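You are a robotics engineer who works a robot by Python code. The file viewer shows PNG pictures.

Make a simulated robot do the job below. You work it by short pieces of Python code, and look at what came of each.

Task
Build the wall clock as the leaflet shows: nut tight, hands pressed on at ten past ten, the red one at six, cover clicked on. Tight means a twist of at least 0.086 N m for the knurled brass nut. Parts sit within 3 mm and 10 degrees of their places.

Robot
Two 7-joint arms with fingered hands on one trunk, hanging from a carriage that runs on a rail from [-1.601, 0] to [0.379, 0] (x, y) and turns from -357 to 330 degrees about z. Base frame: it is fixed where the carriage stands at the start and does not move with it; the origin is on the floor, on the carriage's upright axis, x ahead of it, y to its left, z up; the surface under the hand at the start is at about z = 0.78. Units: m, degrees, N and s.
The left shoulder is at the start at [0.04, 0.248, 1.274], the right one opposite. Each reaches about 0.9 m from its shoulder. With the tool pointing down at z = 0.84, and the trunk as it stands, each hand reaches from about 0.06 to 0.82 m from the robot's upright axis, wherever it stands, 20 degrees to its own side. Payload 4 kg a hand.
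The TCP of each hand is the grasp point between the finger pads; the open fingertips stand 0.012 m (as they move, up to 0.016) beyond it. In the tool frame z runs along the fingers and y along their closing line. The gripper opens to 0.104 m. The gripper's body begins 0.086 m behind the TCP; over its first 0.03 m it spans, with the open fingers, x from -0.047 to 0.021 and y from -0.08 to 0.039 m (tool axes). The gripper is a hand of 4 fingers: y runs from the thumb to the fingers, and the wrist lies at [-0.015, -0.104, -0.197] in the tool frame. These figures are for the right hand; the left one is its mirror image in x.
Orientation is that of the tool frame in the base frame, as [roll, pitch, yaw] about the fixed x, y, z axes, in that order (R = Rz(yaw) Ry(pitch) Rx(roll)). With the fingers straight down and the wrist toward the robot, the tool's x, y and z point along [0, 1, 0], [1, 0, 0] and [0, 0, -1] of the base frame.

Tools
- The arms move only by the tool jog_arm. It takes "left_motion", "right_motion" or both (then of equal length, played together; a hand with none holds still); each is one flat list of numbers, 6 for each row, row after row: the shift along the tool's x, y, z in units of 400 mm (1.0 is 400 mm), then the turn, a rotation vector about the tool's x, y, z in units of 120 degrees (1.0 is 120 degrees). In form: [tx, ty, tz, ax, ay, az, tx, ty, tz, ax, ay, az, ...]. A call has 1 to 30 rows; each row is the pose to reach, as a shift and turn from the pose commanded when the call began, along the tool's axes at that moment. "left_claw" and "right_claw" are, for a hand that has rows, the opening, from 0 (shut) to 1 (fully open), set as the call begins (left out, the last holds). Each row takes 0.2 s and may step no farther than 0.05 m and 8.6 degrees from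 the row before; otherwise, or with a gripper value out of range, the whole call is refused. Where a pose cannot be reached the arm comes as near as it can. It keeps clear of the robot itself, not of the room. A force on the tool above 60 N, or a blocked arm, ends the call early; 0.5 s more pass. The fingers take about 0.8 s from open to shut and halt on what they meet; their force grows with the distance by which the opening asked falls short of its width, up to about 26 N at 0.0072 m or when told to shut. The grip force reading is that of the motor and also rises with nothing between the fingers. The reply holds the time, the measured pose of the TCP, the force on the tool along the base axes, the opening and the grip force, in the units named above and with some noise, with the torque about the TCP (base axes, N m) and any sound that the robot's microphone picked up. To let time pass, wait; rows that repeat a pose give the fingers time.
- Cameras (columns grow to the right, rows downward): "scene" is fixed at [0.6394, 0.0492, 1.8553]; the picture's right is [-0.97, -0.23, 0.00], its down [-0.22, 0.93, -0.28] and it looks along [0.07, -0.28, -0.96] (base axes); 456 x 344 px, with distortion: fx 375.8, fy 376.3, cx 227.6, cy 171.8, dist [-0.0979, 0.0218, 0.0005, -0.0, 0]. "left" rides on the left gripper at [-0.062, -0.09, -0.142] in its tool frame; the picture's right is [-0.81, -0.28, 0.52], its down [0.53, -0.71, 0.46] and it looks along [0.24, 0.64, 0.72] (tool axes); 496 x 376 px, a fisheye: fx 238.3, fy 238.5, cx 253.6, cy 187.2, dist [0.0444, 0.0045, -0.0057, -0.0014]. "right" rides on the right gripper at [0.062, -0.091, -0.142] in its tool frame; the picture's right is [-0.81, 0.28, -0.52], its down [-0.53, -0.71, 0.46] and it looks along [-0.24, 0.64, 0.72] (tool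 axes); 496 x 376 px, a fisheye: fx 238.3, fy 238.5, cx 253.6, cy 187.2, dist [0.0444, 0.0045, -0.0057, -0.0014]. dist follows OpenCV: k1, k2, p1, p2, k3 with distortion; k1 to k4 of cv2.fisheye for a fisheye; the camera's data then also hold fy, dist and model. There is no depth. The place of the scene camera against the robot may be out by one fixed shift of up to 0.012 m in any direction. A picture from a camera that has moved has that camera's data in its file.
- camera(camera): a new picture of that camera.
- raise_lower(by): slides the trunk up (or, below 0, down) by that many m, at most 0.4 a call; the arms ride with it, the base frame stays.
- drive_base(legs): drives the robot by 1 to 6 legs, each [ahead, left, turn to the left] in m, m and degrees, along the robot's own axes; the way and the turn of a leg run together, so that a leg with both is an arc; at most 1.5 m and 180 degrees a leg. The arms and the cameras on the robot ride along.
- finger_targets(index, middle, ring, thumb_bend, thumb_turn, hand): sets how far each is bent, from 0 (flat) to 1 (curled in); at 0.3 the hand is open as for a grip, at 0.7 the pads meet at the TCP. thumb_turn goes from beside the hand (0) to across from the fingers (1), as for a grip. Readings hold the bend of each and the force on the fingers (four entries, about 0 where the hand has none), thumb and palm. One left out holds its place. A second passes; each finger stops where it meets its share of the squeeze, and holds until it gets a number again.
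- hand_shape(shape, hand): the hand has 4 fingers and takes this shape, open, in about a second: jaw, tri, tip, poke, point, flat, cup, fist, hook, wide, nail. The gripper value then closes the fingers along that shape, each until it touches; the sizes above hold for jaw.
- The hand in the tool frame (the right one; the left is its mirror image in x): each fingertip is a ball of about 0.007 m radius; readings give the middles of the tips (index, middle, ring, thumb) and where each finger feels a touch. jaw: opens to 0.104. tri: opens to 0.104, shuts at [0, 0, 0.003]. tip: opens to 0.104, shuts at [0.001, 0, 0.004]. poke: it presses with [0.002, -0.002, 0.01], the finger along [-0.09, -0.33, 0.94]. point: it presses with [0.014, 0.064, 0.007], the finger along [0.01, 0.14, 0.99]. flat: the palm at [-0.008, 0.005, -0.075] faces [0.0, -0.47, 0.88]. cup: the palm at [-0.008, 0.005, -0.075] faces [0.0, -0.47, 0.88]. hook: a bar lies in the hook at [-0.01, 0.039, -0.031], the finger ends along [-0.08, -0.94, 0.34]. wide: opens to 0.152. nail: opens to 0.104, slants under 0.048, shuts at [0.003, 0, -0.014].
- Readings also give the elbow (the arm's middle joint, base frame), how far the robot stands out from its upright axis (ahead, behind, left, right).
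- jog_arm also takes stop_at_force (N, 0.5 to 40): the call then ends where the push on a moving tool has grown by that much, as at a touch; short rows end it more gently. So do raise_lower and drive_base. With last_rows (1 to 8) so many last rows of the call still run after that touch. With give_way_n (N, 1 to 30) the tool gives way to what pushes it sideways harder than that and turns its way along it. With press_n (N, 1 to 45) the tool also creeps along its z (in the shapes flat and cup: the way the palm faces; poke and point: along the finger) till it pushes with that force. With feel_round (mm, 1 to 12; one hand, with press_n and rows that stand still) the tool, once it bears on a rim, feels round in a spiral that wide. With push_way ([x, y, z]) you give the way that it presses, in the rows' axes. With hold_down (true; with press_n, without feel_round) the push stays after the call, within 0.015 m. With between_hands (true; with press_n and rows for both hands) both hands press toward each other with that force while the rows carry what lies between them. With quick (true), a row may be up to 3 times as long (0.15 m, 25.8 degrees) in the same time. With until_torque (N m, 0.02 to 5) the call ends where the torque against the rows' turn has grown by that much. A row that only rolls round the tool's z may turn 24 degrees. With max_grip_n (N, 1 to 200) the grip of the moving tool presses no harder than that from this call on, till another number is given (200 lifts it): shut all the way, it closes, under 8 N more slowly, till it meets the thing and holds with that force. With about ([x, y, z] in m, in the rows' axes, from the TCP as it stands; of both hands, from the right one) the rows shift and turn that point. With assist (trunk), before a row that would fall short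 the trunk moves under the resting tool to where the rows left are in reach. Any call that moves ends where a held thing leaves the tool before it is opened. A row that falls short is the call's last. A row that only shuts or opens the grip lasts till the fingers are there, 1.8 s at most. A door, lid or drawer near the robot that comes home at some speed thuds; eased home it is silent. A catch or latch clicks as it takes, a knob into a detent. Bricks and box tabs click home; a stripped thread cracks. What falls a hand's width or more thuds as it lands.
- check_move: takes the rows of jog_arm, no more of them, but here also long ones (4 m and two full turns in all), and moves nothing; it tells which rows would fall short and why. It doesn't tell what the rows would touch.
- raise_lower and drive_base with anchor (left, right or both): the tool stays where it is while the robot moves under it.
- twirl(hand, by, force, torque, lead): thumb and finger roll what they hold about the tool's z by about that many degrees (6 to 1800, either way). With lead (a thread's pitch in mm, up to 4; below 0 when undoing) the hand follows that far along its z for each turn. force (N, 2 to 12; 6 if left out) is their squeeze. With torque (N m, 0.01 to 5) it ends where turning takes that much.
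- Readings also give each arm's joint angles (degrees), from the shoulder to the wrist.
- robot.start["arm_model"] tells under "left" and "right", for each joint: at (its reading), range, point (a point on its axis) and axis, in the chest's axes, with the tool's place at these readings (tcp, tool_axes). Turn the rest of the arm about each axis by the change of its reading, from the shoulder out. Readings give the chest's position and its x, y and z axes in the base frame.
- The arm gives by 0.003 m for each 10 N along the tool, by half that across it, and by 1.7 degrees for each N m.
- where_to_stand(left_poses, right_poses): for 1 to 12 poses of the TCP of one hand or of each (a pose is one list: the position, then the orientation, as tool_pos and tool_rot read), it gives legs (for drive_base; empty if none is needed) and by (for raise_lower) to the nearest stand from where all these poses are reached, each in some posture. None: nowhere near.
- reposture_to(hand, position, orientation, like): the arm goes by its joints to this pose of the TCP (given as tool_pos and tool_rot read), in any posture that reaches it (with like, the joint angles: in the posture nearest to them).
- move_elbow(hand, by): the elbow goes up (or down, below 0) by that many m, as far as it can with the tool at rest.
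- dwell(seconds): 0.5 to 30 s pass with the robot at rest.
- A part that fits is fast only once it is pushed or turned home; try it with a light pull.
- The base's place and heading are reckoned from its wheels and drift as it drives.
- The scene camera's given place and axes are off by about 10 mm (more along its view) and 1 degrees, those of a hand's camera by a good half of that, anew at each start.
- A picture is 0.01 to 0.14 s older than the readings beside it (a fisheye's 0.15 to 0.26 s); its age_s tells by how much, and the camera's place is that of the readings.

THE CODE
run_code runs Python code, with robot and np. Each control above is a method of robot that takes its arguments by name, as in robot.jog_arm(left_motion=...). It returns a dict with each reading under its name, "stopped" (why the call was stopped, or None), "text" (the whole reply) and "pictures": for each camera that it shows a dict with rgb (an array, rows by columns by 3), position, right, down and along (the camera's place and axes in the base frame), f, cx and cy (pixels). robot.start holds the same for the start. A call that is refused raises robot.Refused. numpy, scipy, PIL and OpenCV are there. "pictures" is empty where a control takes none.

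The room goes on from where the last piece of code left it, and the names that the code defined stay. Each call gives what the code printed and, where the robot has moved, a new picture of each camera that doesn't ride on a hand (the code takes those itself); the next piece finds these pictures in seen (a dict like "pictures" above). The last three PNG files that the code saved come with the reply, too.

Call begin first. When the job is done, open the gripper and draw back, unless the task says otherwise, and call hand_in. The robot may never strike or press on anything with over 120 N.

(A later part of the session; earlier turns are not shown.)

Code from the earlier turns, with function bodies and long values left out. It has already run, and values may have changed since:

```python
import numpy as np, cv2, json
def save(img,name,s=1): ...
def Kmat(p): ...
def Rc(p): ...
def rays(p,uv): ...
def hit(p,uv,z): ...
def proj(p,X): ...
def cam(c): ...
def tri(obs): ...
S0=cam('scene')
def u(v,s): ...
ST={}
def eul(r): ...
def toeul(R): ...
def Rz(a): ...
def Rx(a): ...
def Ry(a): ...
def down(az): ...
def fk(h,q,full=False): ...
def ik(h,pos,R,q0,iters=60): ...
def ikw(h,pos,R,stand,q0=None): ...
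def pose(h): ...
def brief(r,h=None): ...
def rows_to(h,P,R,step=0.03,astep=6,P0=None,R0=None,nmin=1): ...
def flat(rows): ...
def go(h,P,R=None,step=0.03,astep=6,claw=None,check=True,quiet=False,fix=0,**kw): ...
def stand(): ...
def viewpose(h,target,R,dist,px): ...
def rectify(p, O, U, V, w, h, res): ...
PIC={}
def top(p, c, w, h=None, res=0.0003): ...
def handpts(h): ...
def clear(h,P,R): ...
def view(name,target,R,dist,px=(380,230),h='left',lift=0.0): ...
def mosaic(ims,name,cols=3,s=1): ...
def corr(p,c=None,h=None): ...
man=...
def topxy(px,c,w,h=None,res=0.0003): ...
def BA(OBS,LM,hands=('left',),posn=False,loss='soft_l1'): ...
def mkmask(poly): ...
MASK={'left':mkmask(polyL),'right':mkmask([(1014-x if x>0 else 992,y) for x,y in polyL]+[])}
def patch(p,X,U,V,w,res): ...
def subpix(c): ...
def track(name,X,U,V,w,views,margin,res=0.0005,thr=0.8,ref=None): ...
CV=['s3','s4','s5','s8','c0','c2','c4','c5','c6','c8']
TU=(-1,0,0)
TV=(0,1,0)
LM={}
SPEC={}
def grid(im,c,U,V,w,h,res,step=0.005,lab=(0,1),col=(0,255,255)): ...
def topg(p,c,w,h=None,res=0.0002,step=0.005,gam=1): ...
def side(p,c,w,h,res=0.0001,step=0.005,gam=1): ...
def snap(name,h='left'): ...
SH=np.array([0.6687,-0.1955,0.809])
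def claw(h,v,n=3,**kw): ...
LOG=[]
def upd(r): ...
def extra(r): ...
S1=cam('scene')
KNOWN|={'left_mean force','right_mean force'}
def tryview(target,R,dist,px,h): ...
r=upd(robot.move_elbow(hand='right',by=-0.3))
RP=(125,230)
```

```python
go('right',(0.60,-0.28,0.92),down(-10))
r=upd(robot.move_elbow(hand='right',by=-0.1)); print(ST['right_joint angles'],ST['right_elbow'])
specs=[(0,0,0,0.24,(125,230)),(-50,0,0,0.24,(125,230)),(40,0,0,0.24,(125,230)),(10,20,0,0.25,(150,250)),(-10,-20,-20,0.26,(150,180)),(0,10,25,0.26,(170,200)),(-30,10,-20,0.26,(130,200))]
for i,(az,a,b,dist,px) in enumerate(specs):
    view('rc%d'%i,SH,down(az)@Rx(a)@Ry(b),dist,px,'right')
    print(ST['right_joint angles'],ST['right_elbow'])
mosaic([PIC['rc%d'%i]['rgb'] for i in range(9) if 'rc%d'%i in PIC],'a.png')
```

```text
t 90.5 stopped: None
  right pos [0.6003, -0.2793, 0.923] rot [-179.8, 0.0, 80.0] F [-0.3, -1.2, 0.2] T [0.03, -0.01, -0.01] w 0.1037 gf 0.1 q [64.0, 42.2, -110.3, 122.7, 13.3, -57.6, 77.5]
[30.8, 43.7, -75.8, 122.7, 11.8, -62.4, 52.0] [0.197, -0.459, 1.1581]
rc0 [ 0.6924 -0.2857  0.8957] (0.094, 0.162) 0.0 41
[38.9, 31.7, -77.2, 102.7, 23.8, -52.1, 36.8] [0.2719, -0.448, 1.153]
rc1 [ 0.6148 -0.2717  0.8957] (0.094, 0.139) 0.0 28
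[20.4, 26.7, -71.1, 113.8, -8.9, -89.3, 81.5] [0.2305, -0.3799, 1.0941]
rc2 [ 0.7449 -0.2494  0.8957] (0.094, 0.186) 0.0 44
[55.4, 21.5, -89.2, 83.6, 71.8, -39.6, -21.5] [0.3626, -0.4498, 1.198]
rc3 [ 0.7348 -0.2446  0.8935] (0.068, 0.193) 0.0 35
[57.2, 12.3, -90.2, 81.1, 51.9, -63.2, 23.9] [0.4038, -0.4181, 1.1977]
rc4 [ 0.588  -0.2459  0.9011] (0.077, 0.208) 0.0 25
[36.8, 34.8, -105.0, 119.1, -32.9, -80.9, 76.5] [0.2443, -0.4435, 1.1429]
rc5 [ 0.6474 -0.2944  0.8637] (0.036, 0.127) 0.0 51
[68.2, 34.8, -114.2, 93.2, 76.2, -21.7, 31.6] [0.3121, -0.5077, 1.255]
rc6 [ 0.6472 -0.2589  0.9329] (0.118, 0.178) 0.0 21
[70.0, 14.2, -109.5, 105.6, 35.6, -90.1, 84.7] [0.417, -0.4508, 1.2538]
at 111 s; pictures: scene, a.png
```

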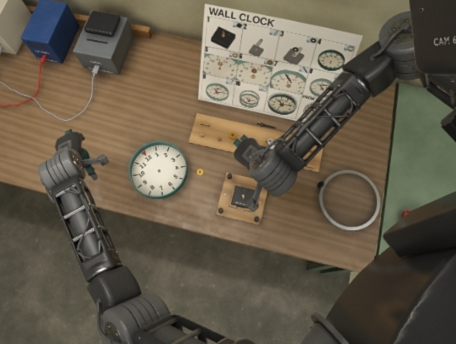

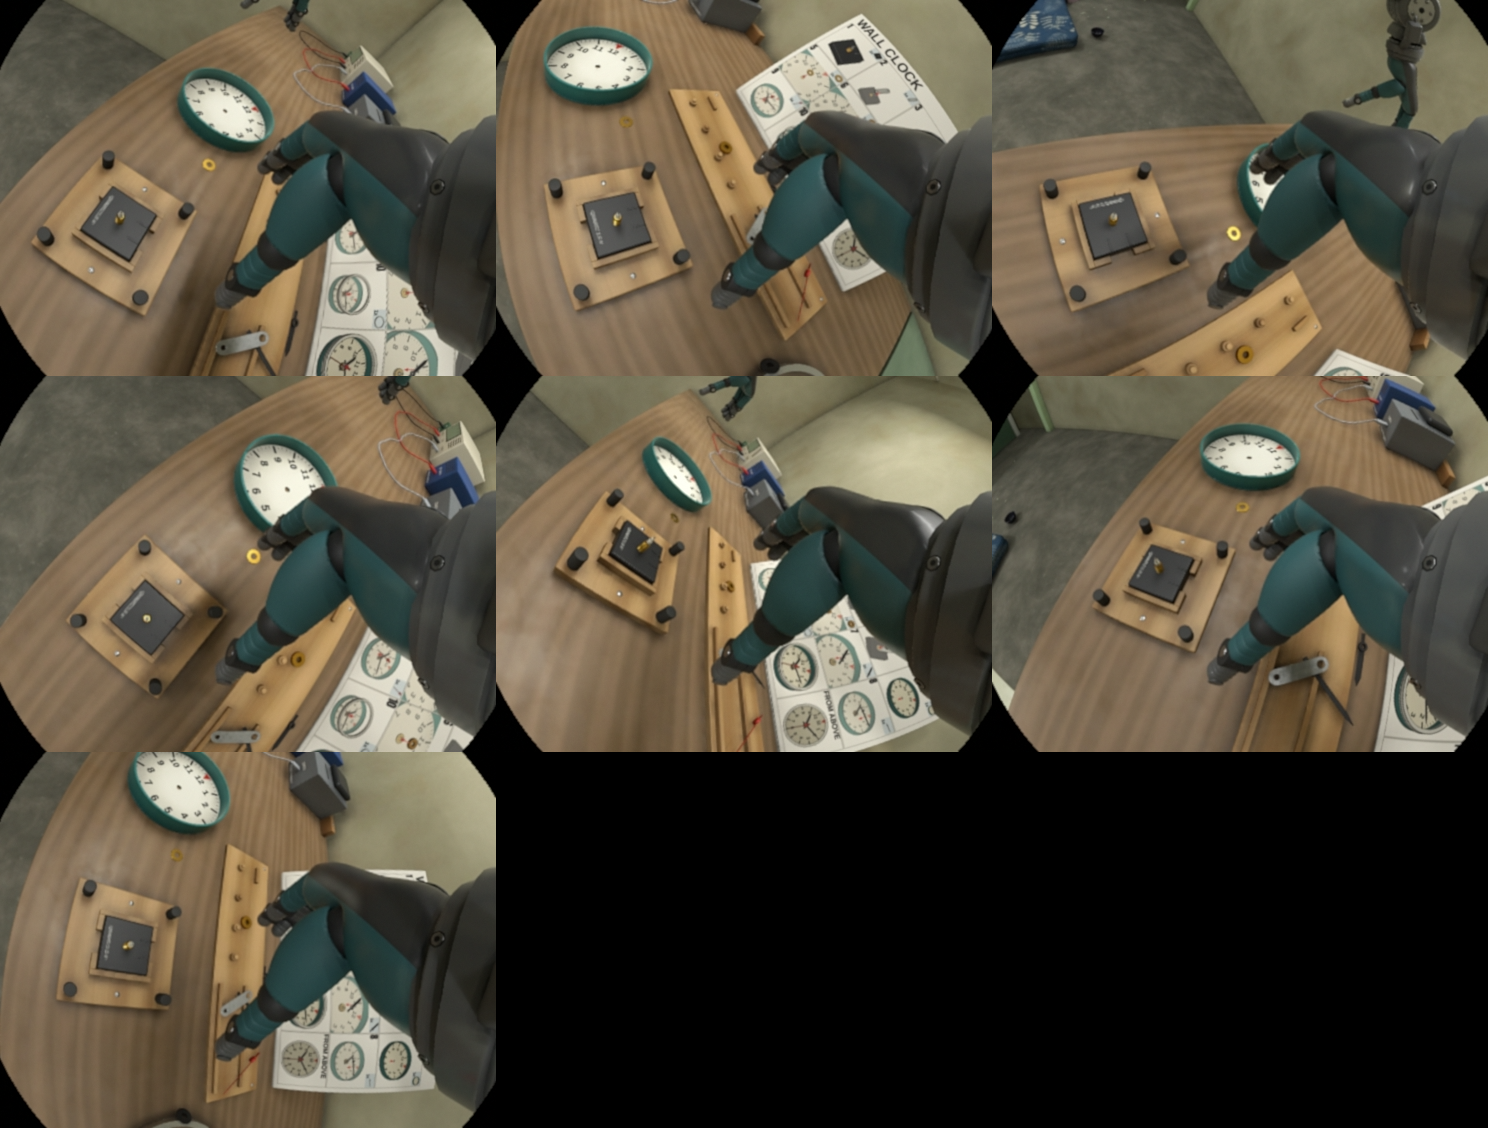

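```python
MASK['right']=mkmask([(992,228),(950,255),(880,280),(760,245),(680,218),(625,225),(560,285),(515,320),(512,350),(550,375),(530,465),(460,530),(430,590),(432,620),(465,620),(520,590),(600,525),(700,445),(730,500),(815,565),(820,640),(870,680),(950,725),(992,700)])
RV=['r0']+['rc%d'%i for i in range(7)]
DC=np.array([0.9305,-0.218,0.785])
for i in range(12):
    a=np.radians(-36-30*i); n='d%d'%i
    LM[n]=DC+0.06*np.array([np.cos(a),np.sin(a),0]); SPEC[n]=(TU,TV,0.034)
ALLV=CV+RV+['d1','d2','d3']
for it in range(3):
    OBS=[]
    mg=[0.01,0.005,0.004][it]
    for n in SPEC:
        if n[0]=='l': OBS+=track(n,LM[n],*SPEC[n],ALLV,mg)
        elif n[0]=='d': OBS+=track(n,LM[n],*SPEC[n],RV+['d1','d2','d3'],mg)
        elif n[0] in 'jt' and it>0: OBS+=track(n,LM[n],*SPEC[n],ALLV,0.003,res=0.00025,thr=0.7)
    for k,l in man.items():
        if k=='s2': continue
        for i,px in enumerate(l):
            if i<2: continue
            X=topxy(px,(0.652,-0.196,0.815),0.16,res=0.00025)
            OBS.append((k,'j%d'%i,proj(corr(PIC[k],np.zeros(6)),X)[0]))
    print(len(OBS))
    import io,contextlib
    if it<2:
        with contextlib.redirect_stdout(io.StringIO()): d=BA(OBS,LM,('left','right'))
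    else: d=BA(OBS,LM,('left','right'))
for k in PIC: PIC[k]=corr(PIC[k])
print({k:v for k,v in LM.items() if k[0] in 'jtd'})
mosaic([topg(PIC[k],(0.6687,-0.1955,0.808),0.07,res=0.0002) for k in RV+['c0','s3','s4','s5']],'b.png',4)
```

```text
199
248
253
corr {'left': (array([-2.5933,  1.0643,  2.8991]), array([ 0.3854, -0.3363,  0.4989])), 'right': (array([ 3.4251,  8.5528, -2.1605]), array([ 0.1633,  0.2614, -0.4642]))} sd(1px) [0.74   0.6019 0.6802 1.734  1.947  1.2989 1.4238 1.0222 0.7699 2.6516 3.6572 1.5787]
c0 18 mean [0.66 0.23] rms 0.63
c2 16 mean [-0.51  0.18] rms 0.45
c4 11 mean [0.11 0.64] rms 0.5
c5 12 mean [-0.18 -0.29] rms 0.32
c6 18 mean [-0.68  0.07] rms 0.53
c8 16 mean [ 0.28 -0.12] rms 0.29
d1 4 mean [-0.21 -0.99] rms 0.76
d2 13 mean [ 0.01 -0.07] rms 0.15
d3 7 mean [0.05 0.4 ] rms 0.29
r0 3 mean [-0.04 -0.3 ] rms 0.4
rc0 13 mean [ 0.49 -0.45] rms 0.54
rc1 18 mean [-0.45 -0.12] rms 0.51
rc2 3 mean [-0.31  1.51] rms 1.18
rc3 11 mean [0.41 0.41] rms 0.47
rc4 13 mean [-0.34 -0.38] rms 0.45
rc5 7 mean [-0.1  -0.09] rms 0.44
rc6 17 mean [0.16 0.27] rms 0.26
s3 9 mean [ 0.25 -0.39] rms 0.46
s4 19 mean [0.12 0.31] rms 0.37
s5 9 mean [-0.82 -0.4 ] rms 0.78
s8 16 mean [ 0.17 -0.33] rms 0.31
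{'txt': array([ 0.6727, -0.1745,  0.8066]), 'j0': array([ 0.723 , -0.1951,  0.7903]), 'j1': array([ 0.6169, -0.1991,  0.7897]), 'j2': array([ 0.7206, -0.2469,  0.8085]), 'j3': array([ 0.6169, -0.2468,  0.8094]), 'j4': array([ 0.7206, -0.1434,  0.8096]), 'j5': array([ 0.6167, -0.143 ,  0.8082]), 'd0': array([ 0.9784, -0.2526,  0.783 ]), 'd1': array([ 0.9541, -0.2724,  0.7829]), 'd2': array([ 0.9267, -0.2801,  0.7831]), 'd3': array([ 0.8952, -0.2665,  0.785 ]), 'd4': array([ 0.8757, -0.2424,  0.785 ]), 'd5': array([ 0.8708, -0.2117,  0.785 ]), 'd6': array([ 0.8817, -0.1936,  0.7864]), 'd7': array([ 0.9093, -0.172 ,  0.7802]), 'd8': array([ 0.9358, -0.1571,  0.7828]), 'd9': array([ 0.965 , -0.168 ,  0.7825]), 'd10': array([ 0.9847, -0.192 ,  0.7828]), 'd11': array([ 0.9896, -0.2229,  0.783 ])}
at 111 s; pictures: b.png
```

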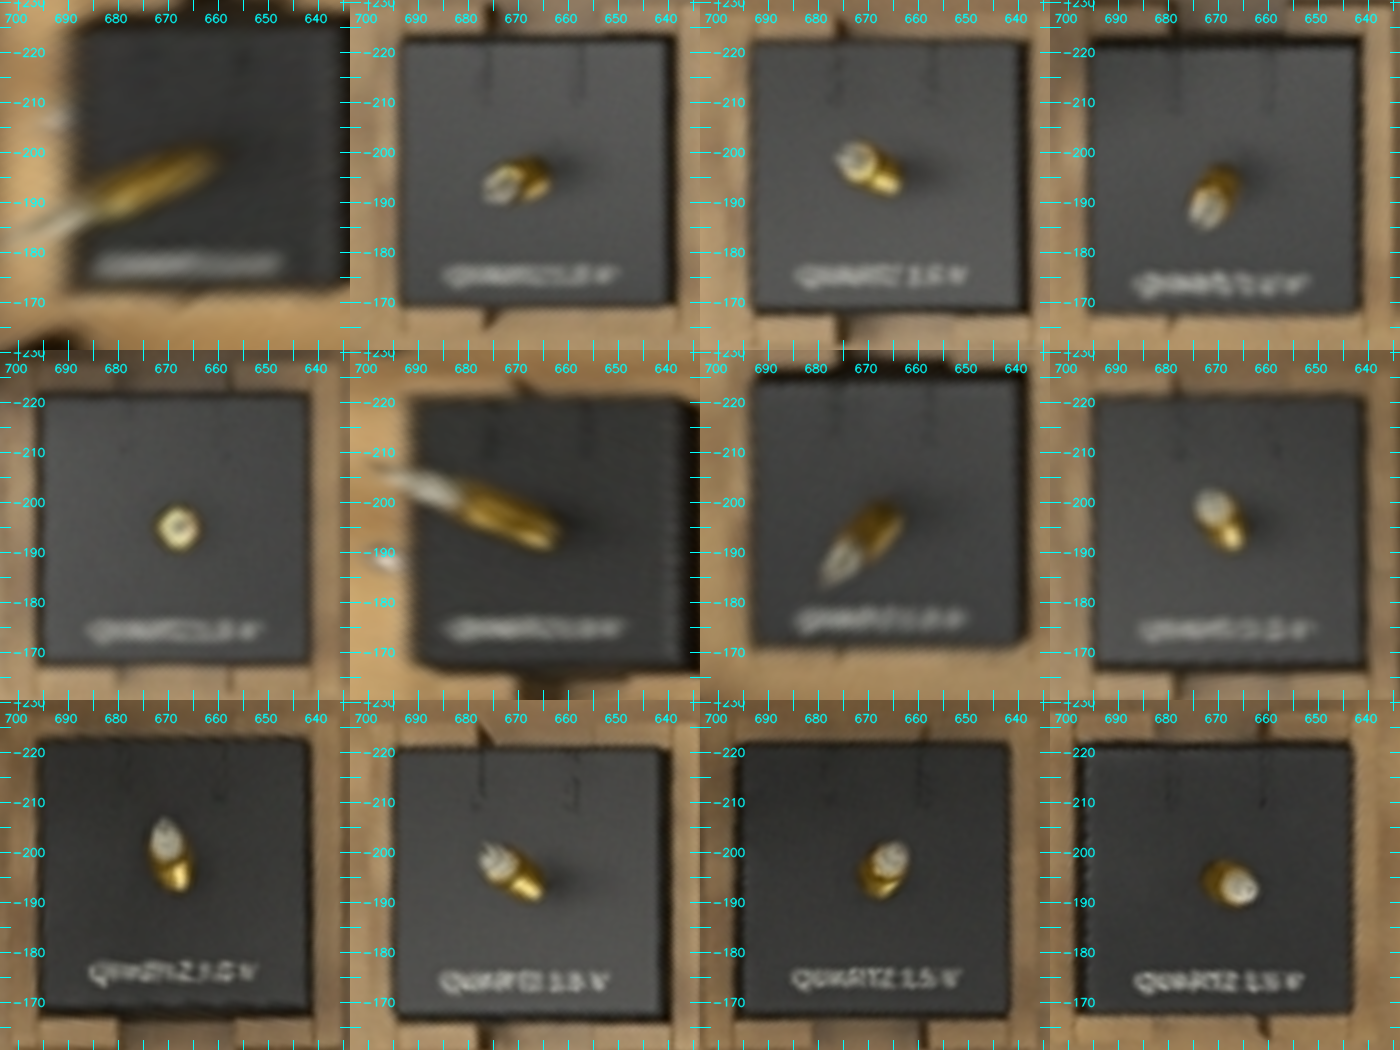

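```python
SH=np.array([0.6685,-0.195,0.805])
RB=np.array([0.452,-0.288,0.79])
view('rb1',RB,down(-20),0.22,(125,230),'right')
view('rb2',RB,down(50),0.22,(110,260),'right')
view('rb3',(0.53,-0.40,0.795),down(-10),0.24,(330,330),'right') if False else None
view('rb3',RB,down(80)@Rx(20),0.22,(130,300),'right')
mosaic([PIC[k]['rgb'] for k in ['rb1','rb2','rb3'] if k in PIC],'a.png',3)
mosaic([topg(PIC[k],RB,0.06,res=0.00015,gam=0.6) for k in ['r0','rb1','rb2','rb3','s4','s5'] if k in PIC],'b.png',3)
```

```text
rb1 [ 0.4496 -0.3808  0.8576] (0.056, 0.043) 0.0 20
rb2 [ 0.5549 -0.2991  0.8643] (0.062, 0.12) 0.0076 0
skip
rb3 [ 0.5236 -0.1988  0.8361] (0.011, 0.19) 0.0 35
skip
at 114 s; pictures: scene, a.png, b.png
```

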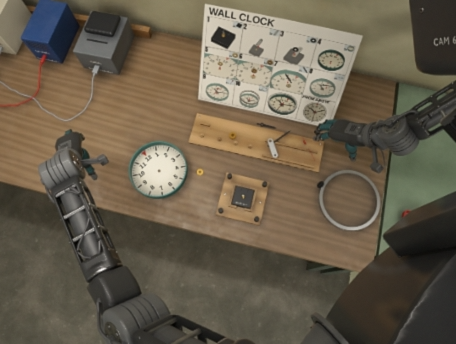

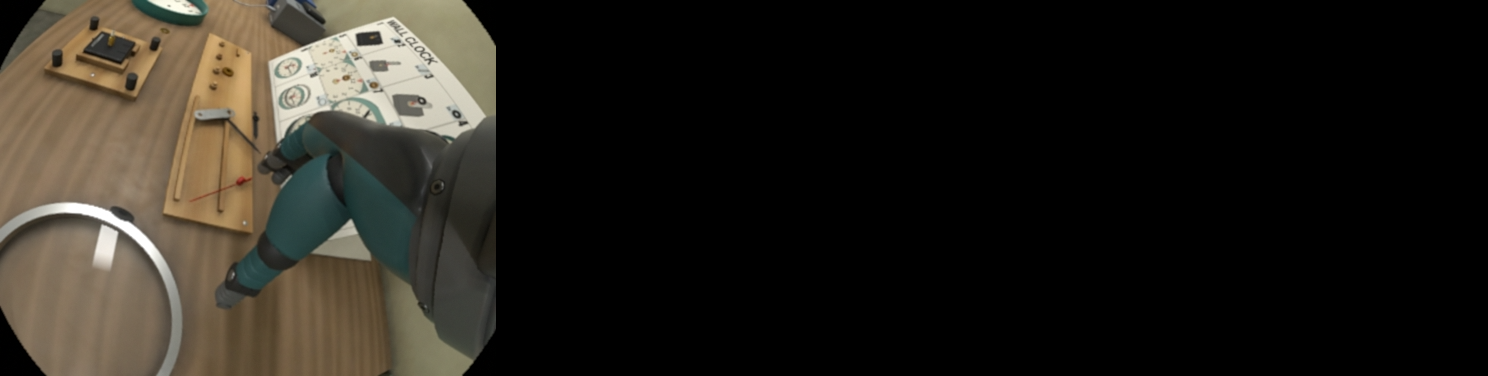

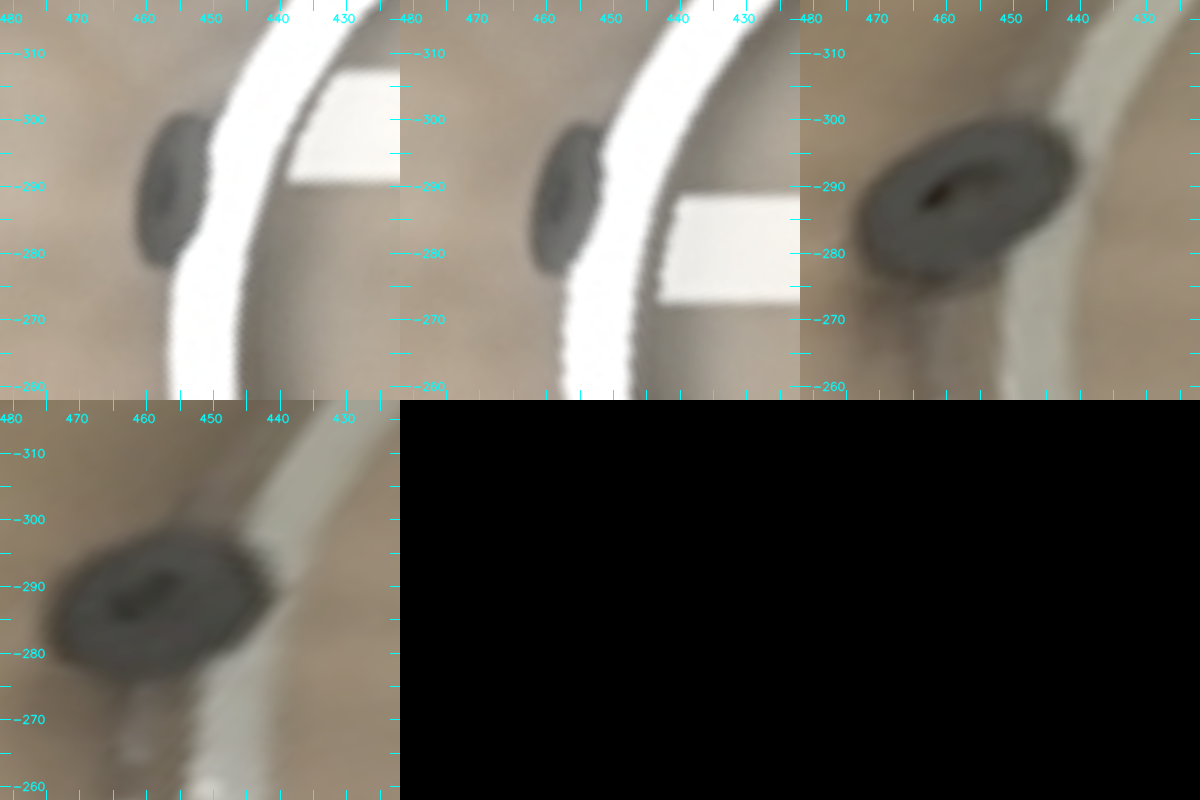

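```python
HC=(0.618,-0.364,0.797)
ks=['s8','c4','c5','n0','rc0','rc2','rc5','rb1','rc6']
mosaic([topg(PIC[k],HC,0.075,res=0.00016) for k in ks],'a.png',3)
```

```text
at 114 s; pictures: a.png
```

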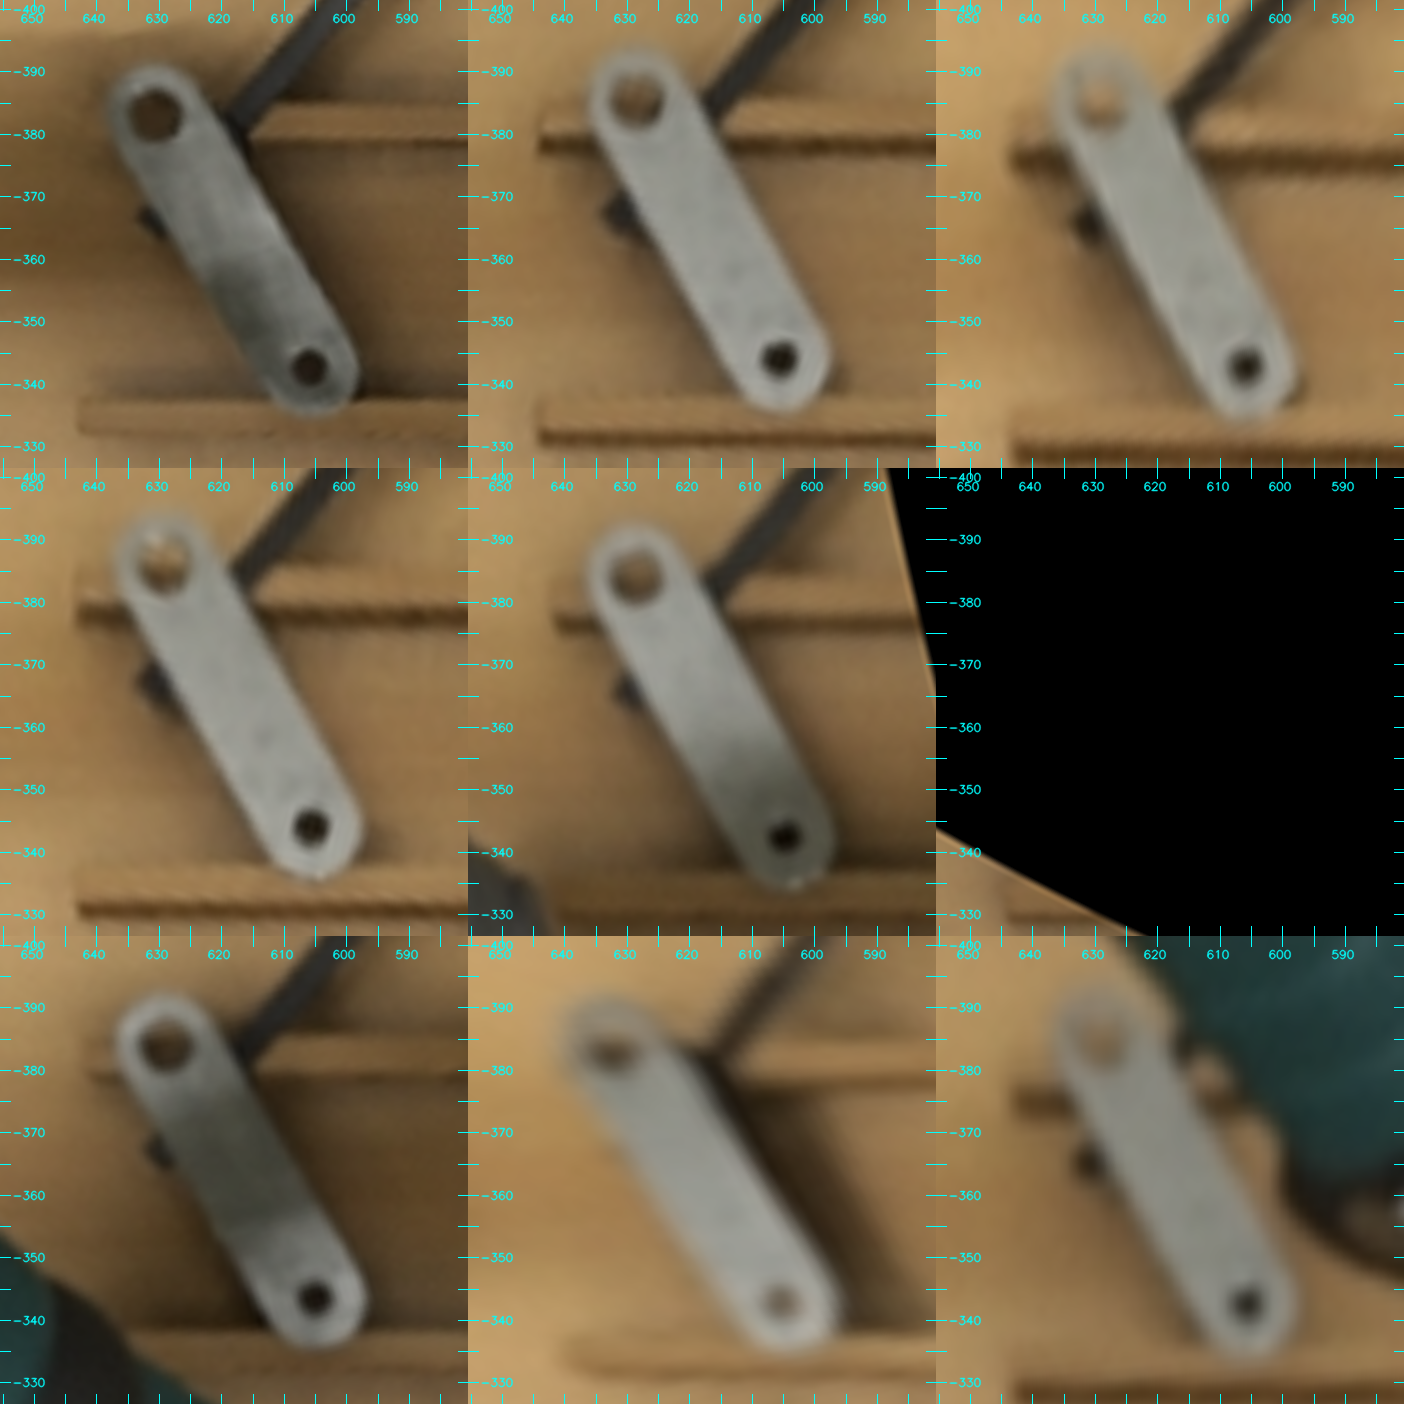

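```python
MOS={}
def tops(ks,c,w,h=None,res=0.00016,name='a.png',cols=3,gam=1,step=0.005):
    h=h or w
    ps=[PIC[k] if isinstance(k,str) else k for k in ks]
    ims=[topg(p,c,w,h,res,step,gam) for p in ps]
    mosaic(ims,name,cols)
    MOS[name]=[(p,np.array(c,float),np.array(TU,float),np.array(TV,float),w,h,res) for p in ps],ims[0].shape,cols
def cell(px,name='a.png'):
    L,sh,cols=MOS[name]; k=int(px[1]//sh[0])*cols+int(px[0]//sh[1]); p,c,U,V,w,h,res=L[k]
    x=px[0]%sh[1]; y=px[1]%sh[0]
    X=c+U*((x+.5)*res-w/2)+V*((y+.5)*res-h/2)
    return p,proj(p,X)[0],X
def pick(pxs,name='a.png'):
    X,e=tri([cell(px,name)[:2] for px in pxs]); print(X,'res',np.array(e).ravel()); return X
tops(ks,HC,0.075)
hb=pick([(156,114),(636,100),(1102,103),(164,565),(636,577),(167,1046),(1103,1042),(612,1043)])
hs=pick([(310,368),(780,358),(1246,367),(311,827),(785,837),(315,1299),(1247,1305),(781,1302)])
print(np.linalg.norm(hb-hs),np.degrees(np.arctan2(*(hs-hb)[[1,0]])),np.degrees(np.arcsin((hb-hs)[2]/np.linalg.norm(hb-hs))))
tops(['s8','c4','c5','n0','rc0','rb1'],(0.60,-0.41,0.795),0.16,0.08,res=0.00023,name='b.png',cols=2)
```

```text
[ 0.6287 -0.3828  0.7997] res [ 0.8 -0.3  0.3  0.6 -0.1 -0.2  0.4  0.6  0.6 -0.4  0.1 -0.6  0.5  0.  -0.2  0. ]
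[ 0.6055 -0.3431  0.7969] res [ 0.7 -0.4  0.3  0.8 -0.1 -0.3  0.4  0.7  0.8 -0.5 -0.1 -0.5  0.4  0.1  0.2  0. ]
0.04615888593201832 120.35352669130089 3.4487910970013593
at 114 s; pictures: a.png, b.png
```

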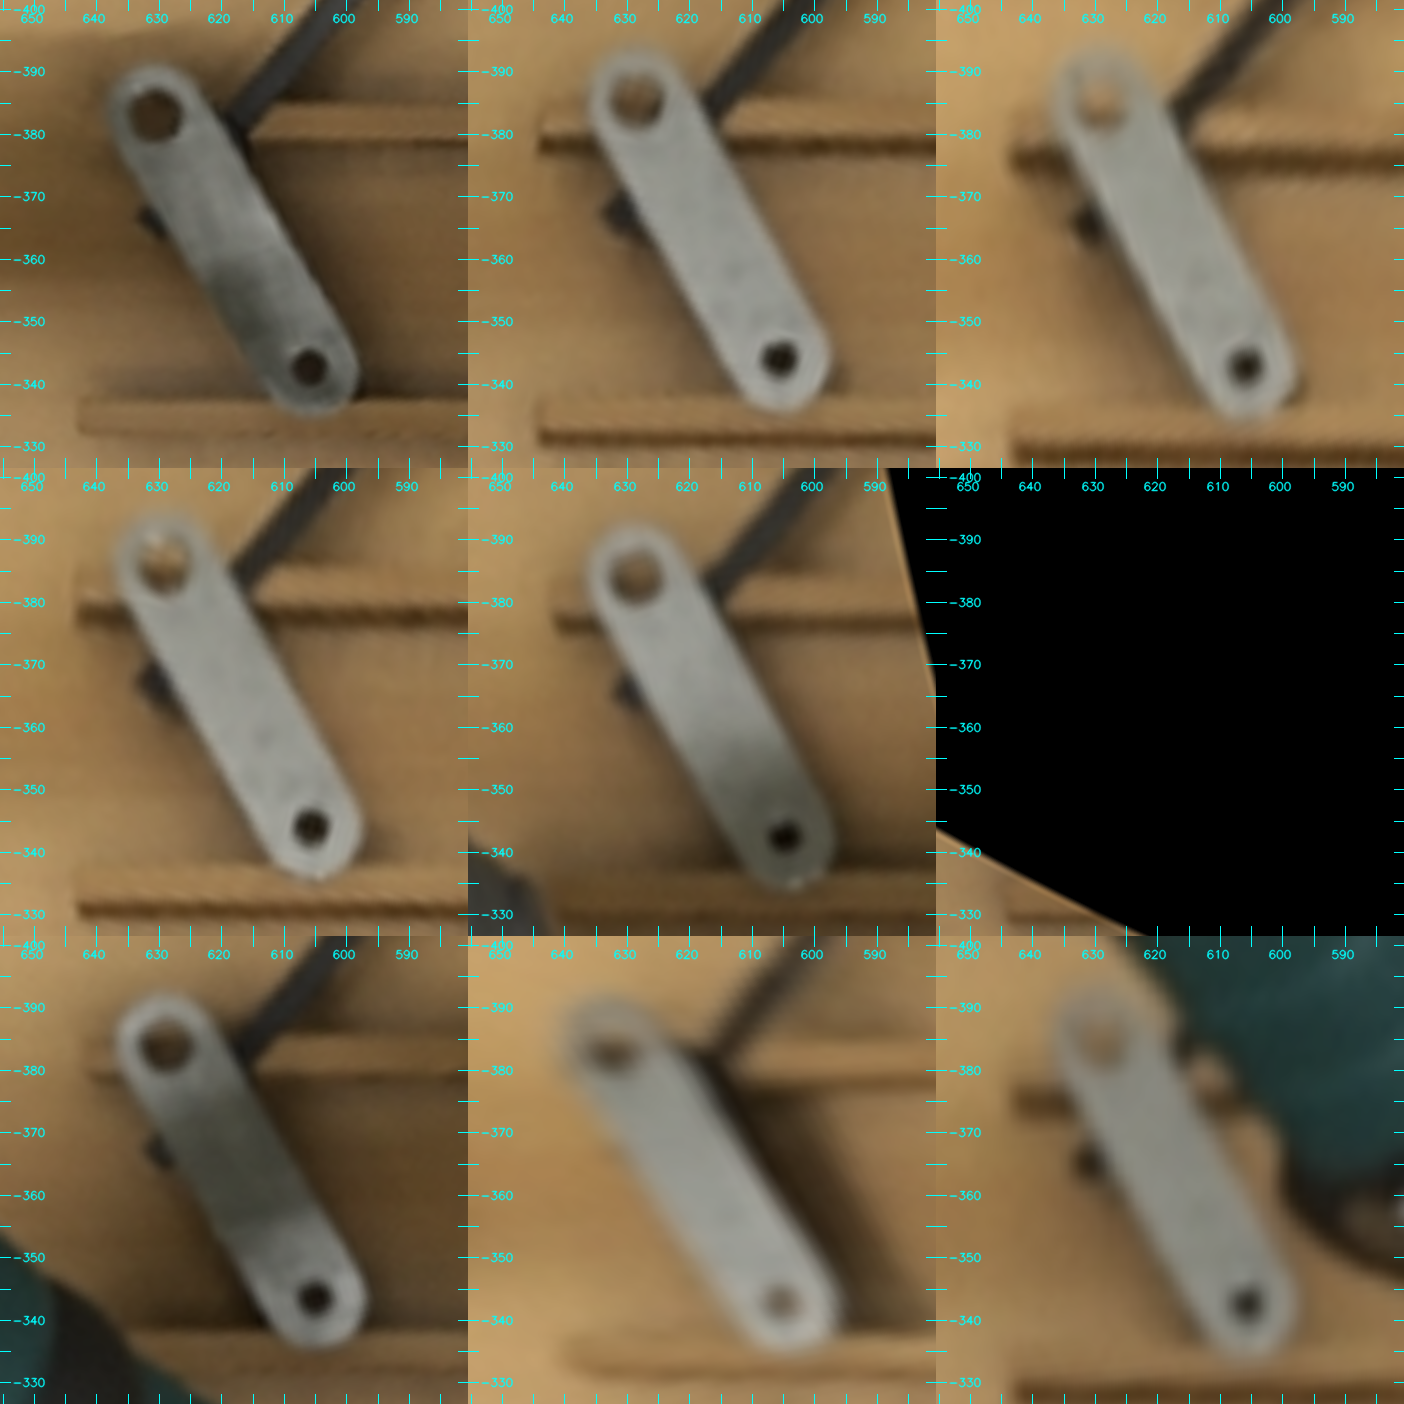

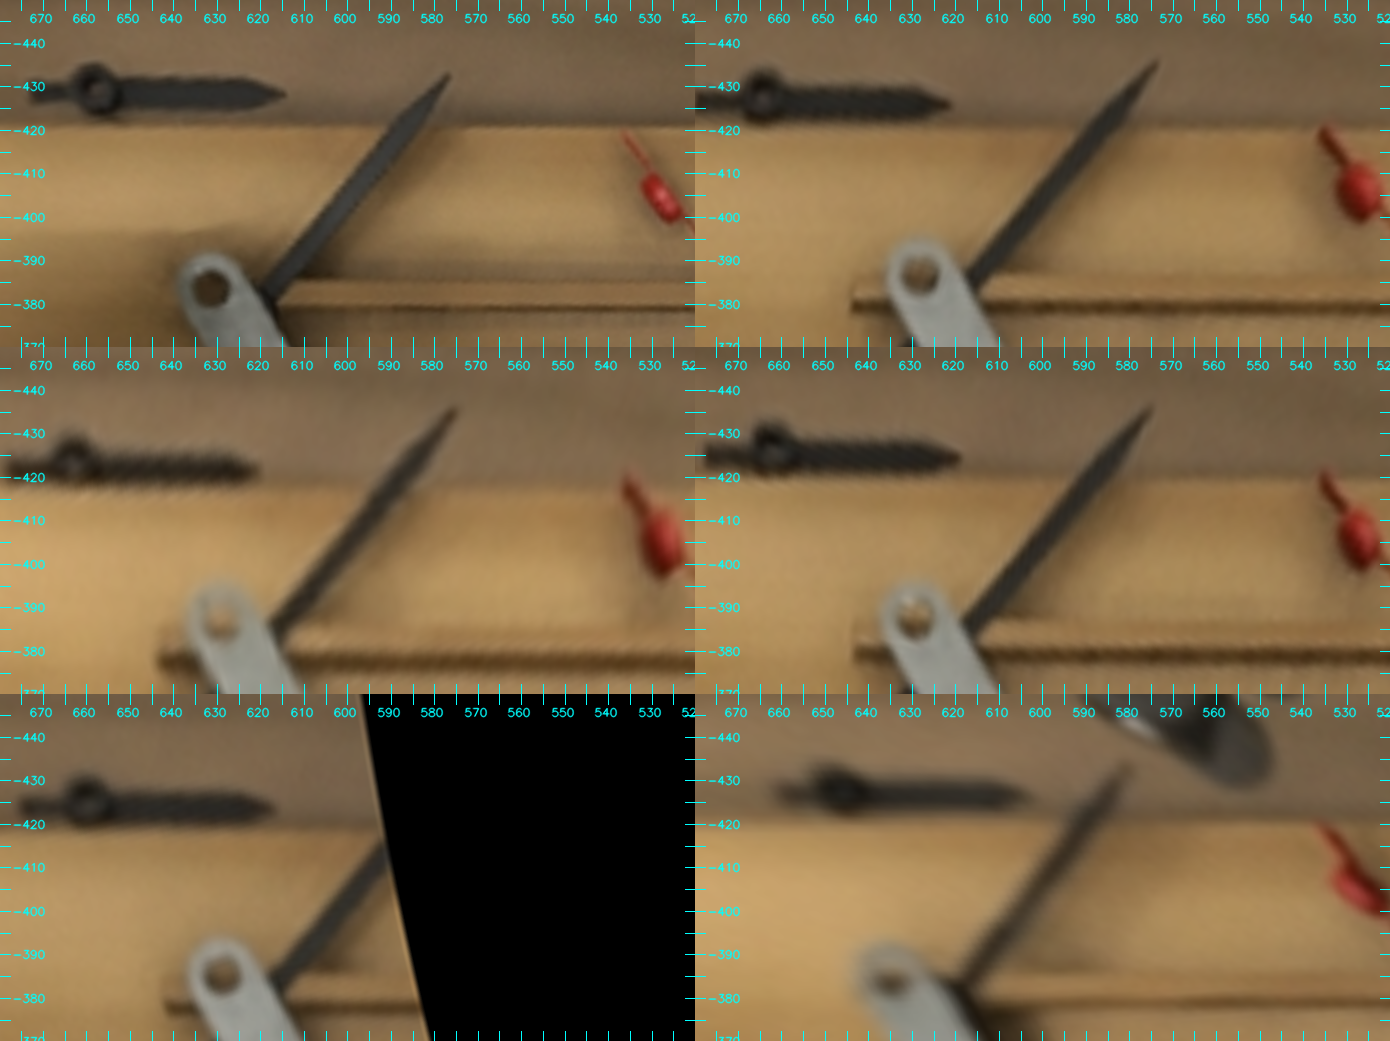

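```python
for az in [30,-150]:
    for stn in [stand(),(0.351,-55,1.376),(0.351,-40,1.3),(0.351,-55,1.3),(0.351,-25,1.3)]:
        q,e,m,el=ikw('left',(0.615,-0.36,0.785),down(az),stn); print(az,stn,np.round(q),round(e,4),round(m),el)
for az in [0,-180]:
    for stn in [stand(),(0.351,-55,1.376),(0.351,-40,1.3),(0.351,-55,1.3),(0.351,-25,1.3)]:
        q,e,m,el=ikw('left',(0.6685,-0.225,0.80),down(az),stn); print(az,stn,np.round(q),round(e,4),round(m),el)
```

```text
30 (0.35, -40.1, 1.3742) [ 37. -23. -66.  14.  -5. -86. 135.] 0.1634 0 [ 0.5829 -0.071   1.1525]
30 (0.351, -55, 1.376) [ 23. -17. -42.  46. -25. -98. 130.] 0.0 6 [ 0.5636 -0.072   1.1058]
30 (0.351, -40, 1.3) [  32.  -23.  -62.   45.  -10. -105.  129.] 0.008 0 [ 0.5707 -0.0585  1.0642]
30 (0.351, -55, 1.3) [  17.  -18.  -36.   65.  -35. -110.  119.] 0.0 5 [ 0.548  -0.0495  1.0171]
30 (0.351, -25, 1.3) [ 37. -23. -79.  26.   1. -96. 128.] 0.2297 0 [ 0.587  -0.0067  1.074 ]
-150 (0.35, -40.1, 1.3742) [ 40.  -1. -71.  46.  81. -56. -81.] 0.0 22 [ 0.6835 -0.0038  1.1343]
-150 (0.351, -55, 1.376) [ 34.  19. -66.  67.  78. -51. -69.] 0.0 42 [0.749  0.0016 1.1209]
-150 (0.351, -40, 1.3) [ 43.   6. -72.  64.  78. -61. -67.] 0.0 29 [0.7214 0.021  1.0694]
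-150 (0.351, -55, 1.3) [ 36.  25. -65.  82.  74. -57. -57.] 0.0 48 [0.7788 0.0167 1.0613]
-150 (0.351, -25, 1.3) [ 47. -16. -77.  41.  83. -64. -81.] 0.0 7 [0.6504 0.0063 1.0989]
0 (0.35, -40.1, 1.3742) [ -2.  -1. -44.  87. -40. -84.  87.] 0.0 22 [0.5291 0.1372 1.0496]
0 (0.351, -55, 1.376) [-12.   1. -32.  97. -42. -85.  90.] 0.0 24 [0.5469 0.138  1.0528]
0 (0.351, -40, 1.3) [ -5.  -4. -42. 100. -43. -91.  78.] 0.0 19 [0.5098 0.138  0.9767]
0 (0.351, -55, 1.3) [-15.  -2. -30. 110. -46. -92.  80.] 0.0 21 [0.5245 0.1402 0.9799]
0 (0.351, -25, 1.3) [  3.  -7. -54.  90. -37. -90.  77.] 0.0 16 [0.4998 0.1366 0.9822]
-180 (0.35, -40.1, 1.3742) [  42.   18.  -77.   66.   88.  -73. -102.] 0.0 41 [0.7534 0.0813 1.1417]
-180 (0.351, -55, 1.376) [ 34.  37. -71.  82.  88. -66. -96.] 0.0 49 [0.8104 0.0754 1.1508]
-180 (0.351, -40, 1.3) [ 47.  24. -78.  81.  90. -76. -93.] 0.0 39 [0.7847 0.0992 1.0934]
-180 (0.351, -55, 1.3) [ 37.  43. -70.  95.  90. -70. -87.] 0.0 45 [0.836  0.0907 1.1027]
-180 (0.351, -25, 1.3) [  52.    4.  -83.   63.   91.  -81. -102.] 0.0 27 [0.7228 0.0937 1.1002]
at 114 s; pictures: none, as the robot has not moved
```

```python
go('right',(0.45,-0.33,0.92),down(-10),quiet=True)
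go('right',(0.52,-0.31,0.90),down(0)@Rx(-25))
print(ST['right_elbow'])
r=upd(robot.hand_shape(shape='nail',hand='left'))
go('left',(0.80,-0.25,1.0),down(-90),claw=0.16,quiet=True)
p=snap('t','right'); print(p['position'])
go('left',(0.60,p['position'][1],p['position'][2]-0.02),down(-90))
upd(robot.dwell(seconds=0.5))
p=snap('tip1','right'); save(p['rgb'],'a.png',2)
def tips(h):
    P,R=pose(h); ft=np.array(ST[h+'_fingertips']); return ft[[0,3]]@R.T+P
T=tips('left'); print(T,ST['left_grip_width'])
im=side(p,T.mean(0)+[0,0,0.02],0.12,0.09,res=0.00012,gam=0.6)
save(im,'b.png')
```

```text
t 116.3 stopped: None
  right pos [0.5212, -0.3101, 0.9001] rot [155.0, -0.2, 90.1] F [-0.3, 0.2, 0.6] T [0.01, -0.01, -0.01] w 0.1037 gf 0.1 q [48.6, 63.9, -115.2, 123.3, -56.1, -37.3, 110.2]
[0.1317, -0.5047, 1.2526]
[ 0.3719 -0.2535  0.9861]
t 121.8 stopped: None
  left pos [0.5989, -0.2526, 0.968] rot [179.8, 0.2, 0.3] F [-0.3, 1.0, -0.5] T [0.0, 0.01, -0.03] w 0.0168 gf 0.1 q [12.8, 23.3, -53.7, 122.5, 17.6, -72.8, 12.8]
[[ 0.5968 -0.269   0.9831]
 [ 0.5977 -0.2368  0.9825]] 0.0168
at 122 s; pictures: scene, a.png, b.png
```

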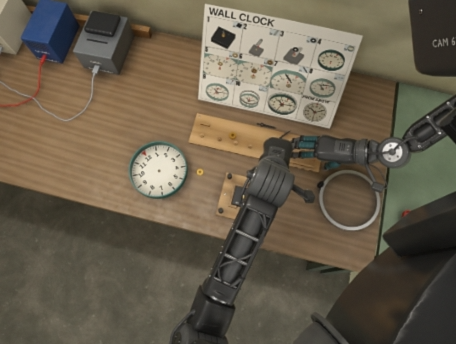

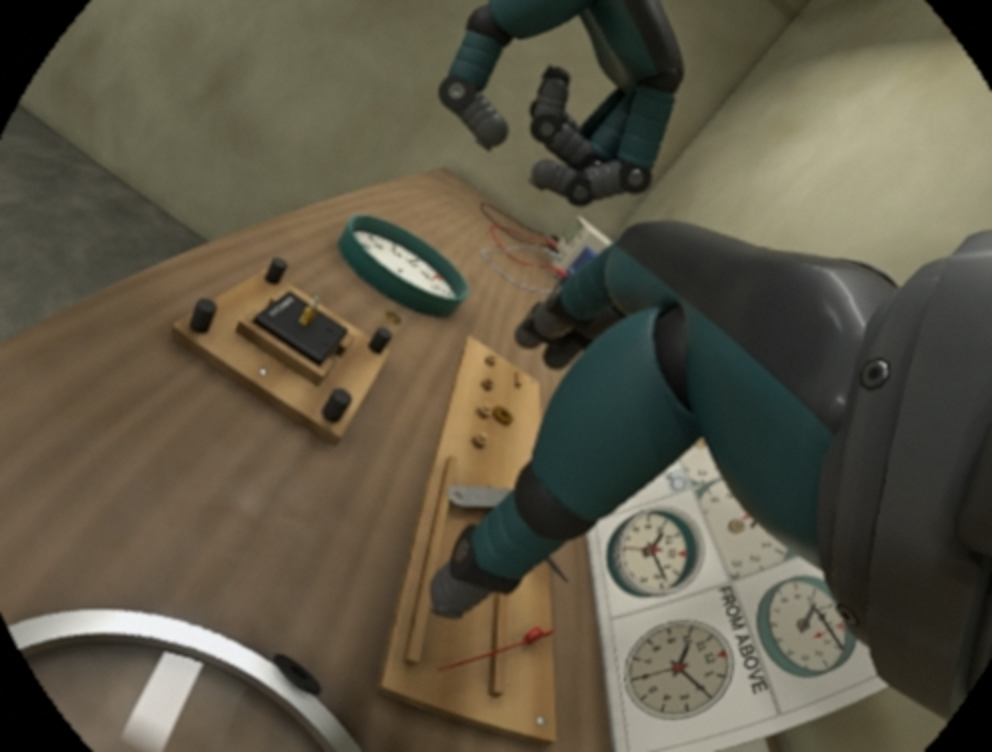

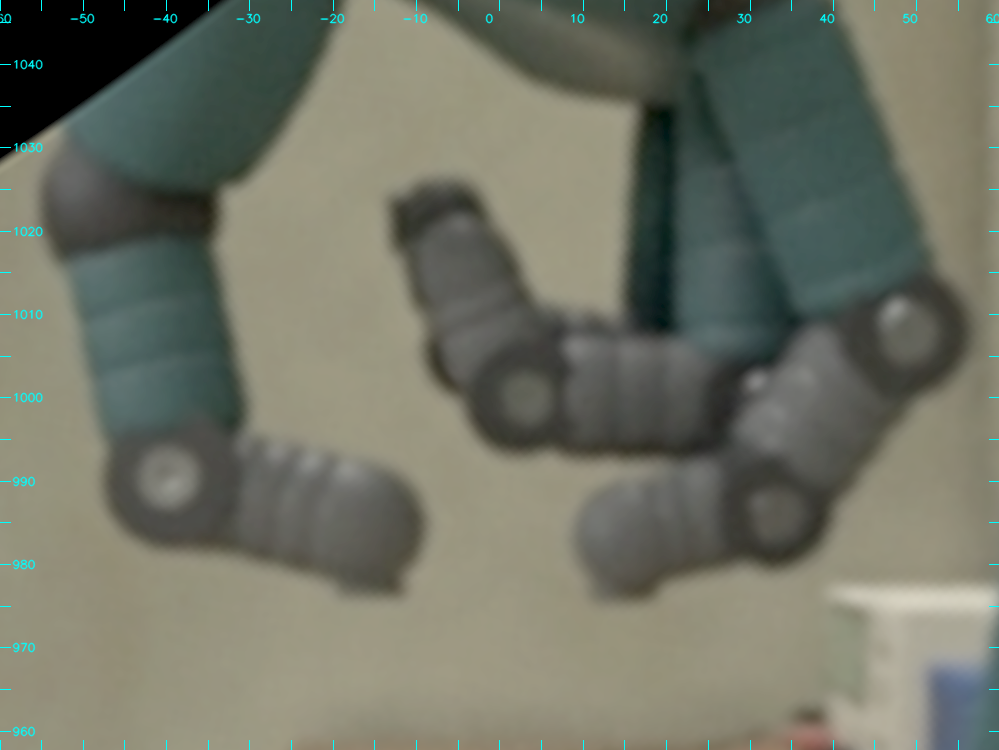

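```python
def best(h,P,R,stn,n=4):
    out=[]
    for q0 in [None,[30,0,-50,60,-30,-90,120],[40,20,-70,70,80,-70,-90],[60,20,-110,90,40,-80,80]][:n]:
        q,e,m,el=ikw(h,P,R,stn,q0)
        if e<0.002: out.append((m,q,el))
    return max(out,key=lambda a:a[0]) if out else (-1,None,None)
for x in [0.25,0.35]:
  for hd in [-50,-65,-80,-95]:
    for z in [1.32,1.376,1.43]:
        a=best('left',(0.6166,-0.362,0.788),down(30.4),(x,hd,z),2); b=best('left',(0.6685,-0.219,0.80),down(-180),(x,hd,z),3)
        print(x,hd,z,round(a[0]),None if a[1] is None else np.round(a[1]),round(b[0]))
```

```text
0.25 -50 1.32 13 [  30.  -10.  -43.   54.  -19. -102.  120.] 38
0.25 -50 1.376 10 [ 35. -13. -50.  36. -11. -92. 127.] 40
0.25 -50 1.43 -1 None 42
0.25 -65 1.32 12 [  14.  -11.  -15.   74.  -41. -103.  109.] 46
0.25 -65 1.376 17 [ 18.  -5. -24.  62. -29. -98. 119.] 48
0.25 -65 1.43 18 [ 24.  -5. -30.  45. -23. -89. 128.] 49
0.25 -80 1.32 12 [   3.  -10.    2.   89.  -46. -103.  104.] 44
0.25 -80 1.376 16 [  5.  -4.  -4.  78. -37. -99. 114.] 54
0.25 -80 1.43 22 [  8.  -1.  -8.  65. -31. -93. 122.] 63
0.25 -95 1.32 12 [  -5.  -10.   17.  101.  -45. -103.  102.] 39
0.25 -95 1.376 16 [ -5.  -7.  15.  91. -41. -97. 110.] 49
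0.25 -95 1.43 22 [ -4.   0.   8.  79. -32. -93. 120.] 48
0.35 -50 1.32 6 [  25.  -17.  -49.   54.  -20. -107.  127.] 44
0.35 -50 1.376 4 [ 31. -19. -56.  37. -11. -96. 135.] 47
0.35 -50 1.43 -1 None 49
0.35 -65 1.32 7 [  11.  -16.  -24.   72.  -41. -108.  118.] 43
0.35 -65 1.376 11 [  16.  -12.  -31.   60.  -31. -103.  128.] 53
0.35 -65 1.43 12 [ 22. -11. -37.  43. -22. -94. 136.] 58
0.35 -80 1.32 7 [   2.  -15.   -9.   87.  -48. -108.  114.] 33
0.35 -80 1.376 12 [   4.  -11.  -12.   76.  -40. -103.  122.] 43
0.35 -80 1.43 15 [  8.  -8. -15.  63. -34. -97. 130.] 54
0.35 -95 1.32 7 [  -6.  -15.    5.  100.  -48. -108.  113.] 27
0.35 -95 1.376 12 [  -5.  -11.    3.   90.  -42. -103.  120.] 37
0.35 -95 1.43 16 [ -3.  -7.   1.  78. -37. -97. 128.] 48
at 122 s; pictures: none, as the robot has not moved
```

```python
go('left',(0.72,-0.20,0.97),down(-70),quiet=True)
go('right',(0.50,-0.35,0.97),down(0),quiet=True)
def drive(dx,dh):
    hd=np.radians(ST['robot x, y, heading'][2]); legs=[]
    if abs(dx)>1e-4: legs.append([float(dx*np.cos(hd)),float(-dx*np.sin(hd)),0.])
    if abs(dh)>1e-3: legs.append([0.,0.,float(dh)])
    r=upd(robot.drive_base(legs=legs)); print(r['stopped'],r['robot x, y, heading'],r['chest position'],r['left_tool_pos'],r['right_tool_pos'],r['left_elbow'],r['right_elbow'])
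drive(-0.083,-22)
r=upd(robot.hand_shape(shape='jaw',hand='left'))
view('e1',SH,down(-150),0.23)
view('e2',SH,down(-70),0.23)
view('e3',(0.617,-0.362,0.798),down(-30),0.23)
tops(['e1','e2'],SH,0.075,name='a.png')
tops(['e2','e3'],(0.618,-0.364,0.798),0.075,name='b.png')
```

```text
None [0.268, -0.0028, -62.4] [0.2668, 0.0007, 1.3744] [0.5355, -0.3249, 0.9704] [0.2736, -0.3802, 0.9695] [0.6773, 0.1004, 1.0995] [-0.1347, -0.4061, 1.3335]
e1 [ 0.692  -0.2809  0.8808] (0.079, 0.133) 0.0 53
e2 [ 0.7572 -0.1868  0.8808] (0.079, 0.211) 0.0 28
e3 [ 0.6797 -0.2987  0.8738] (0.072, 0.135) 0.0 35
at 139 s; pictures: scene, a.png, b.png
```

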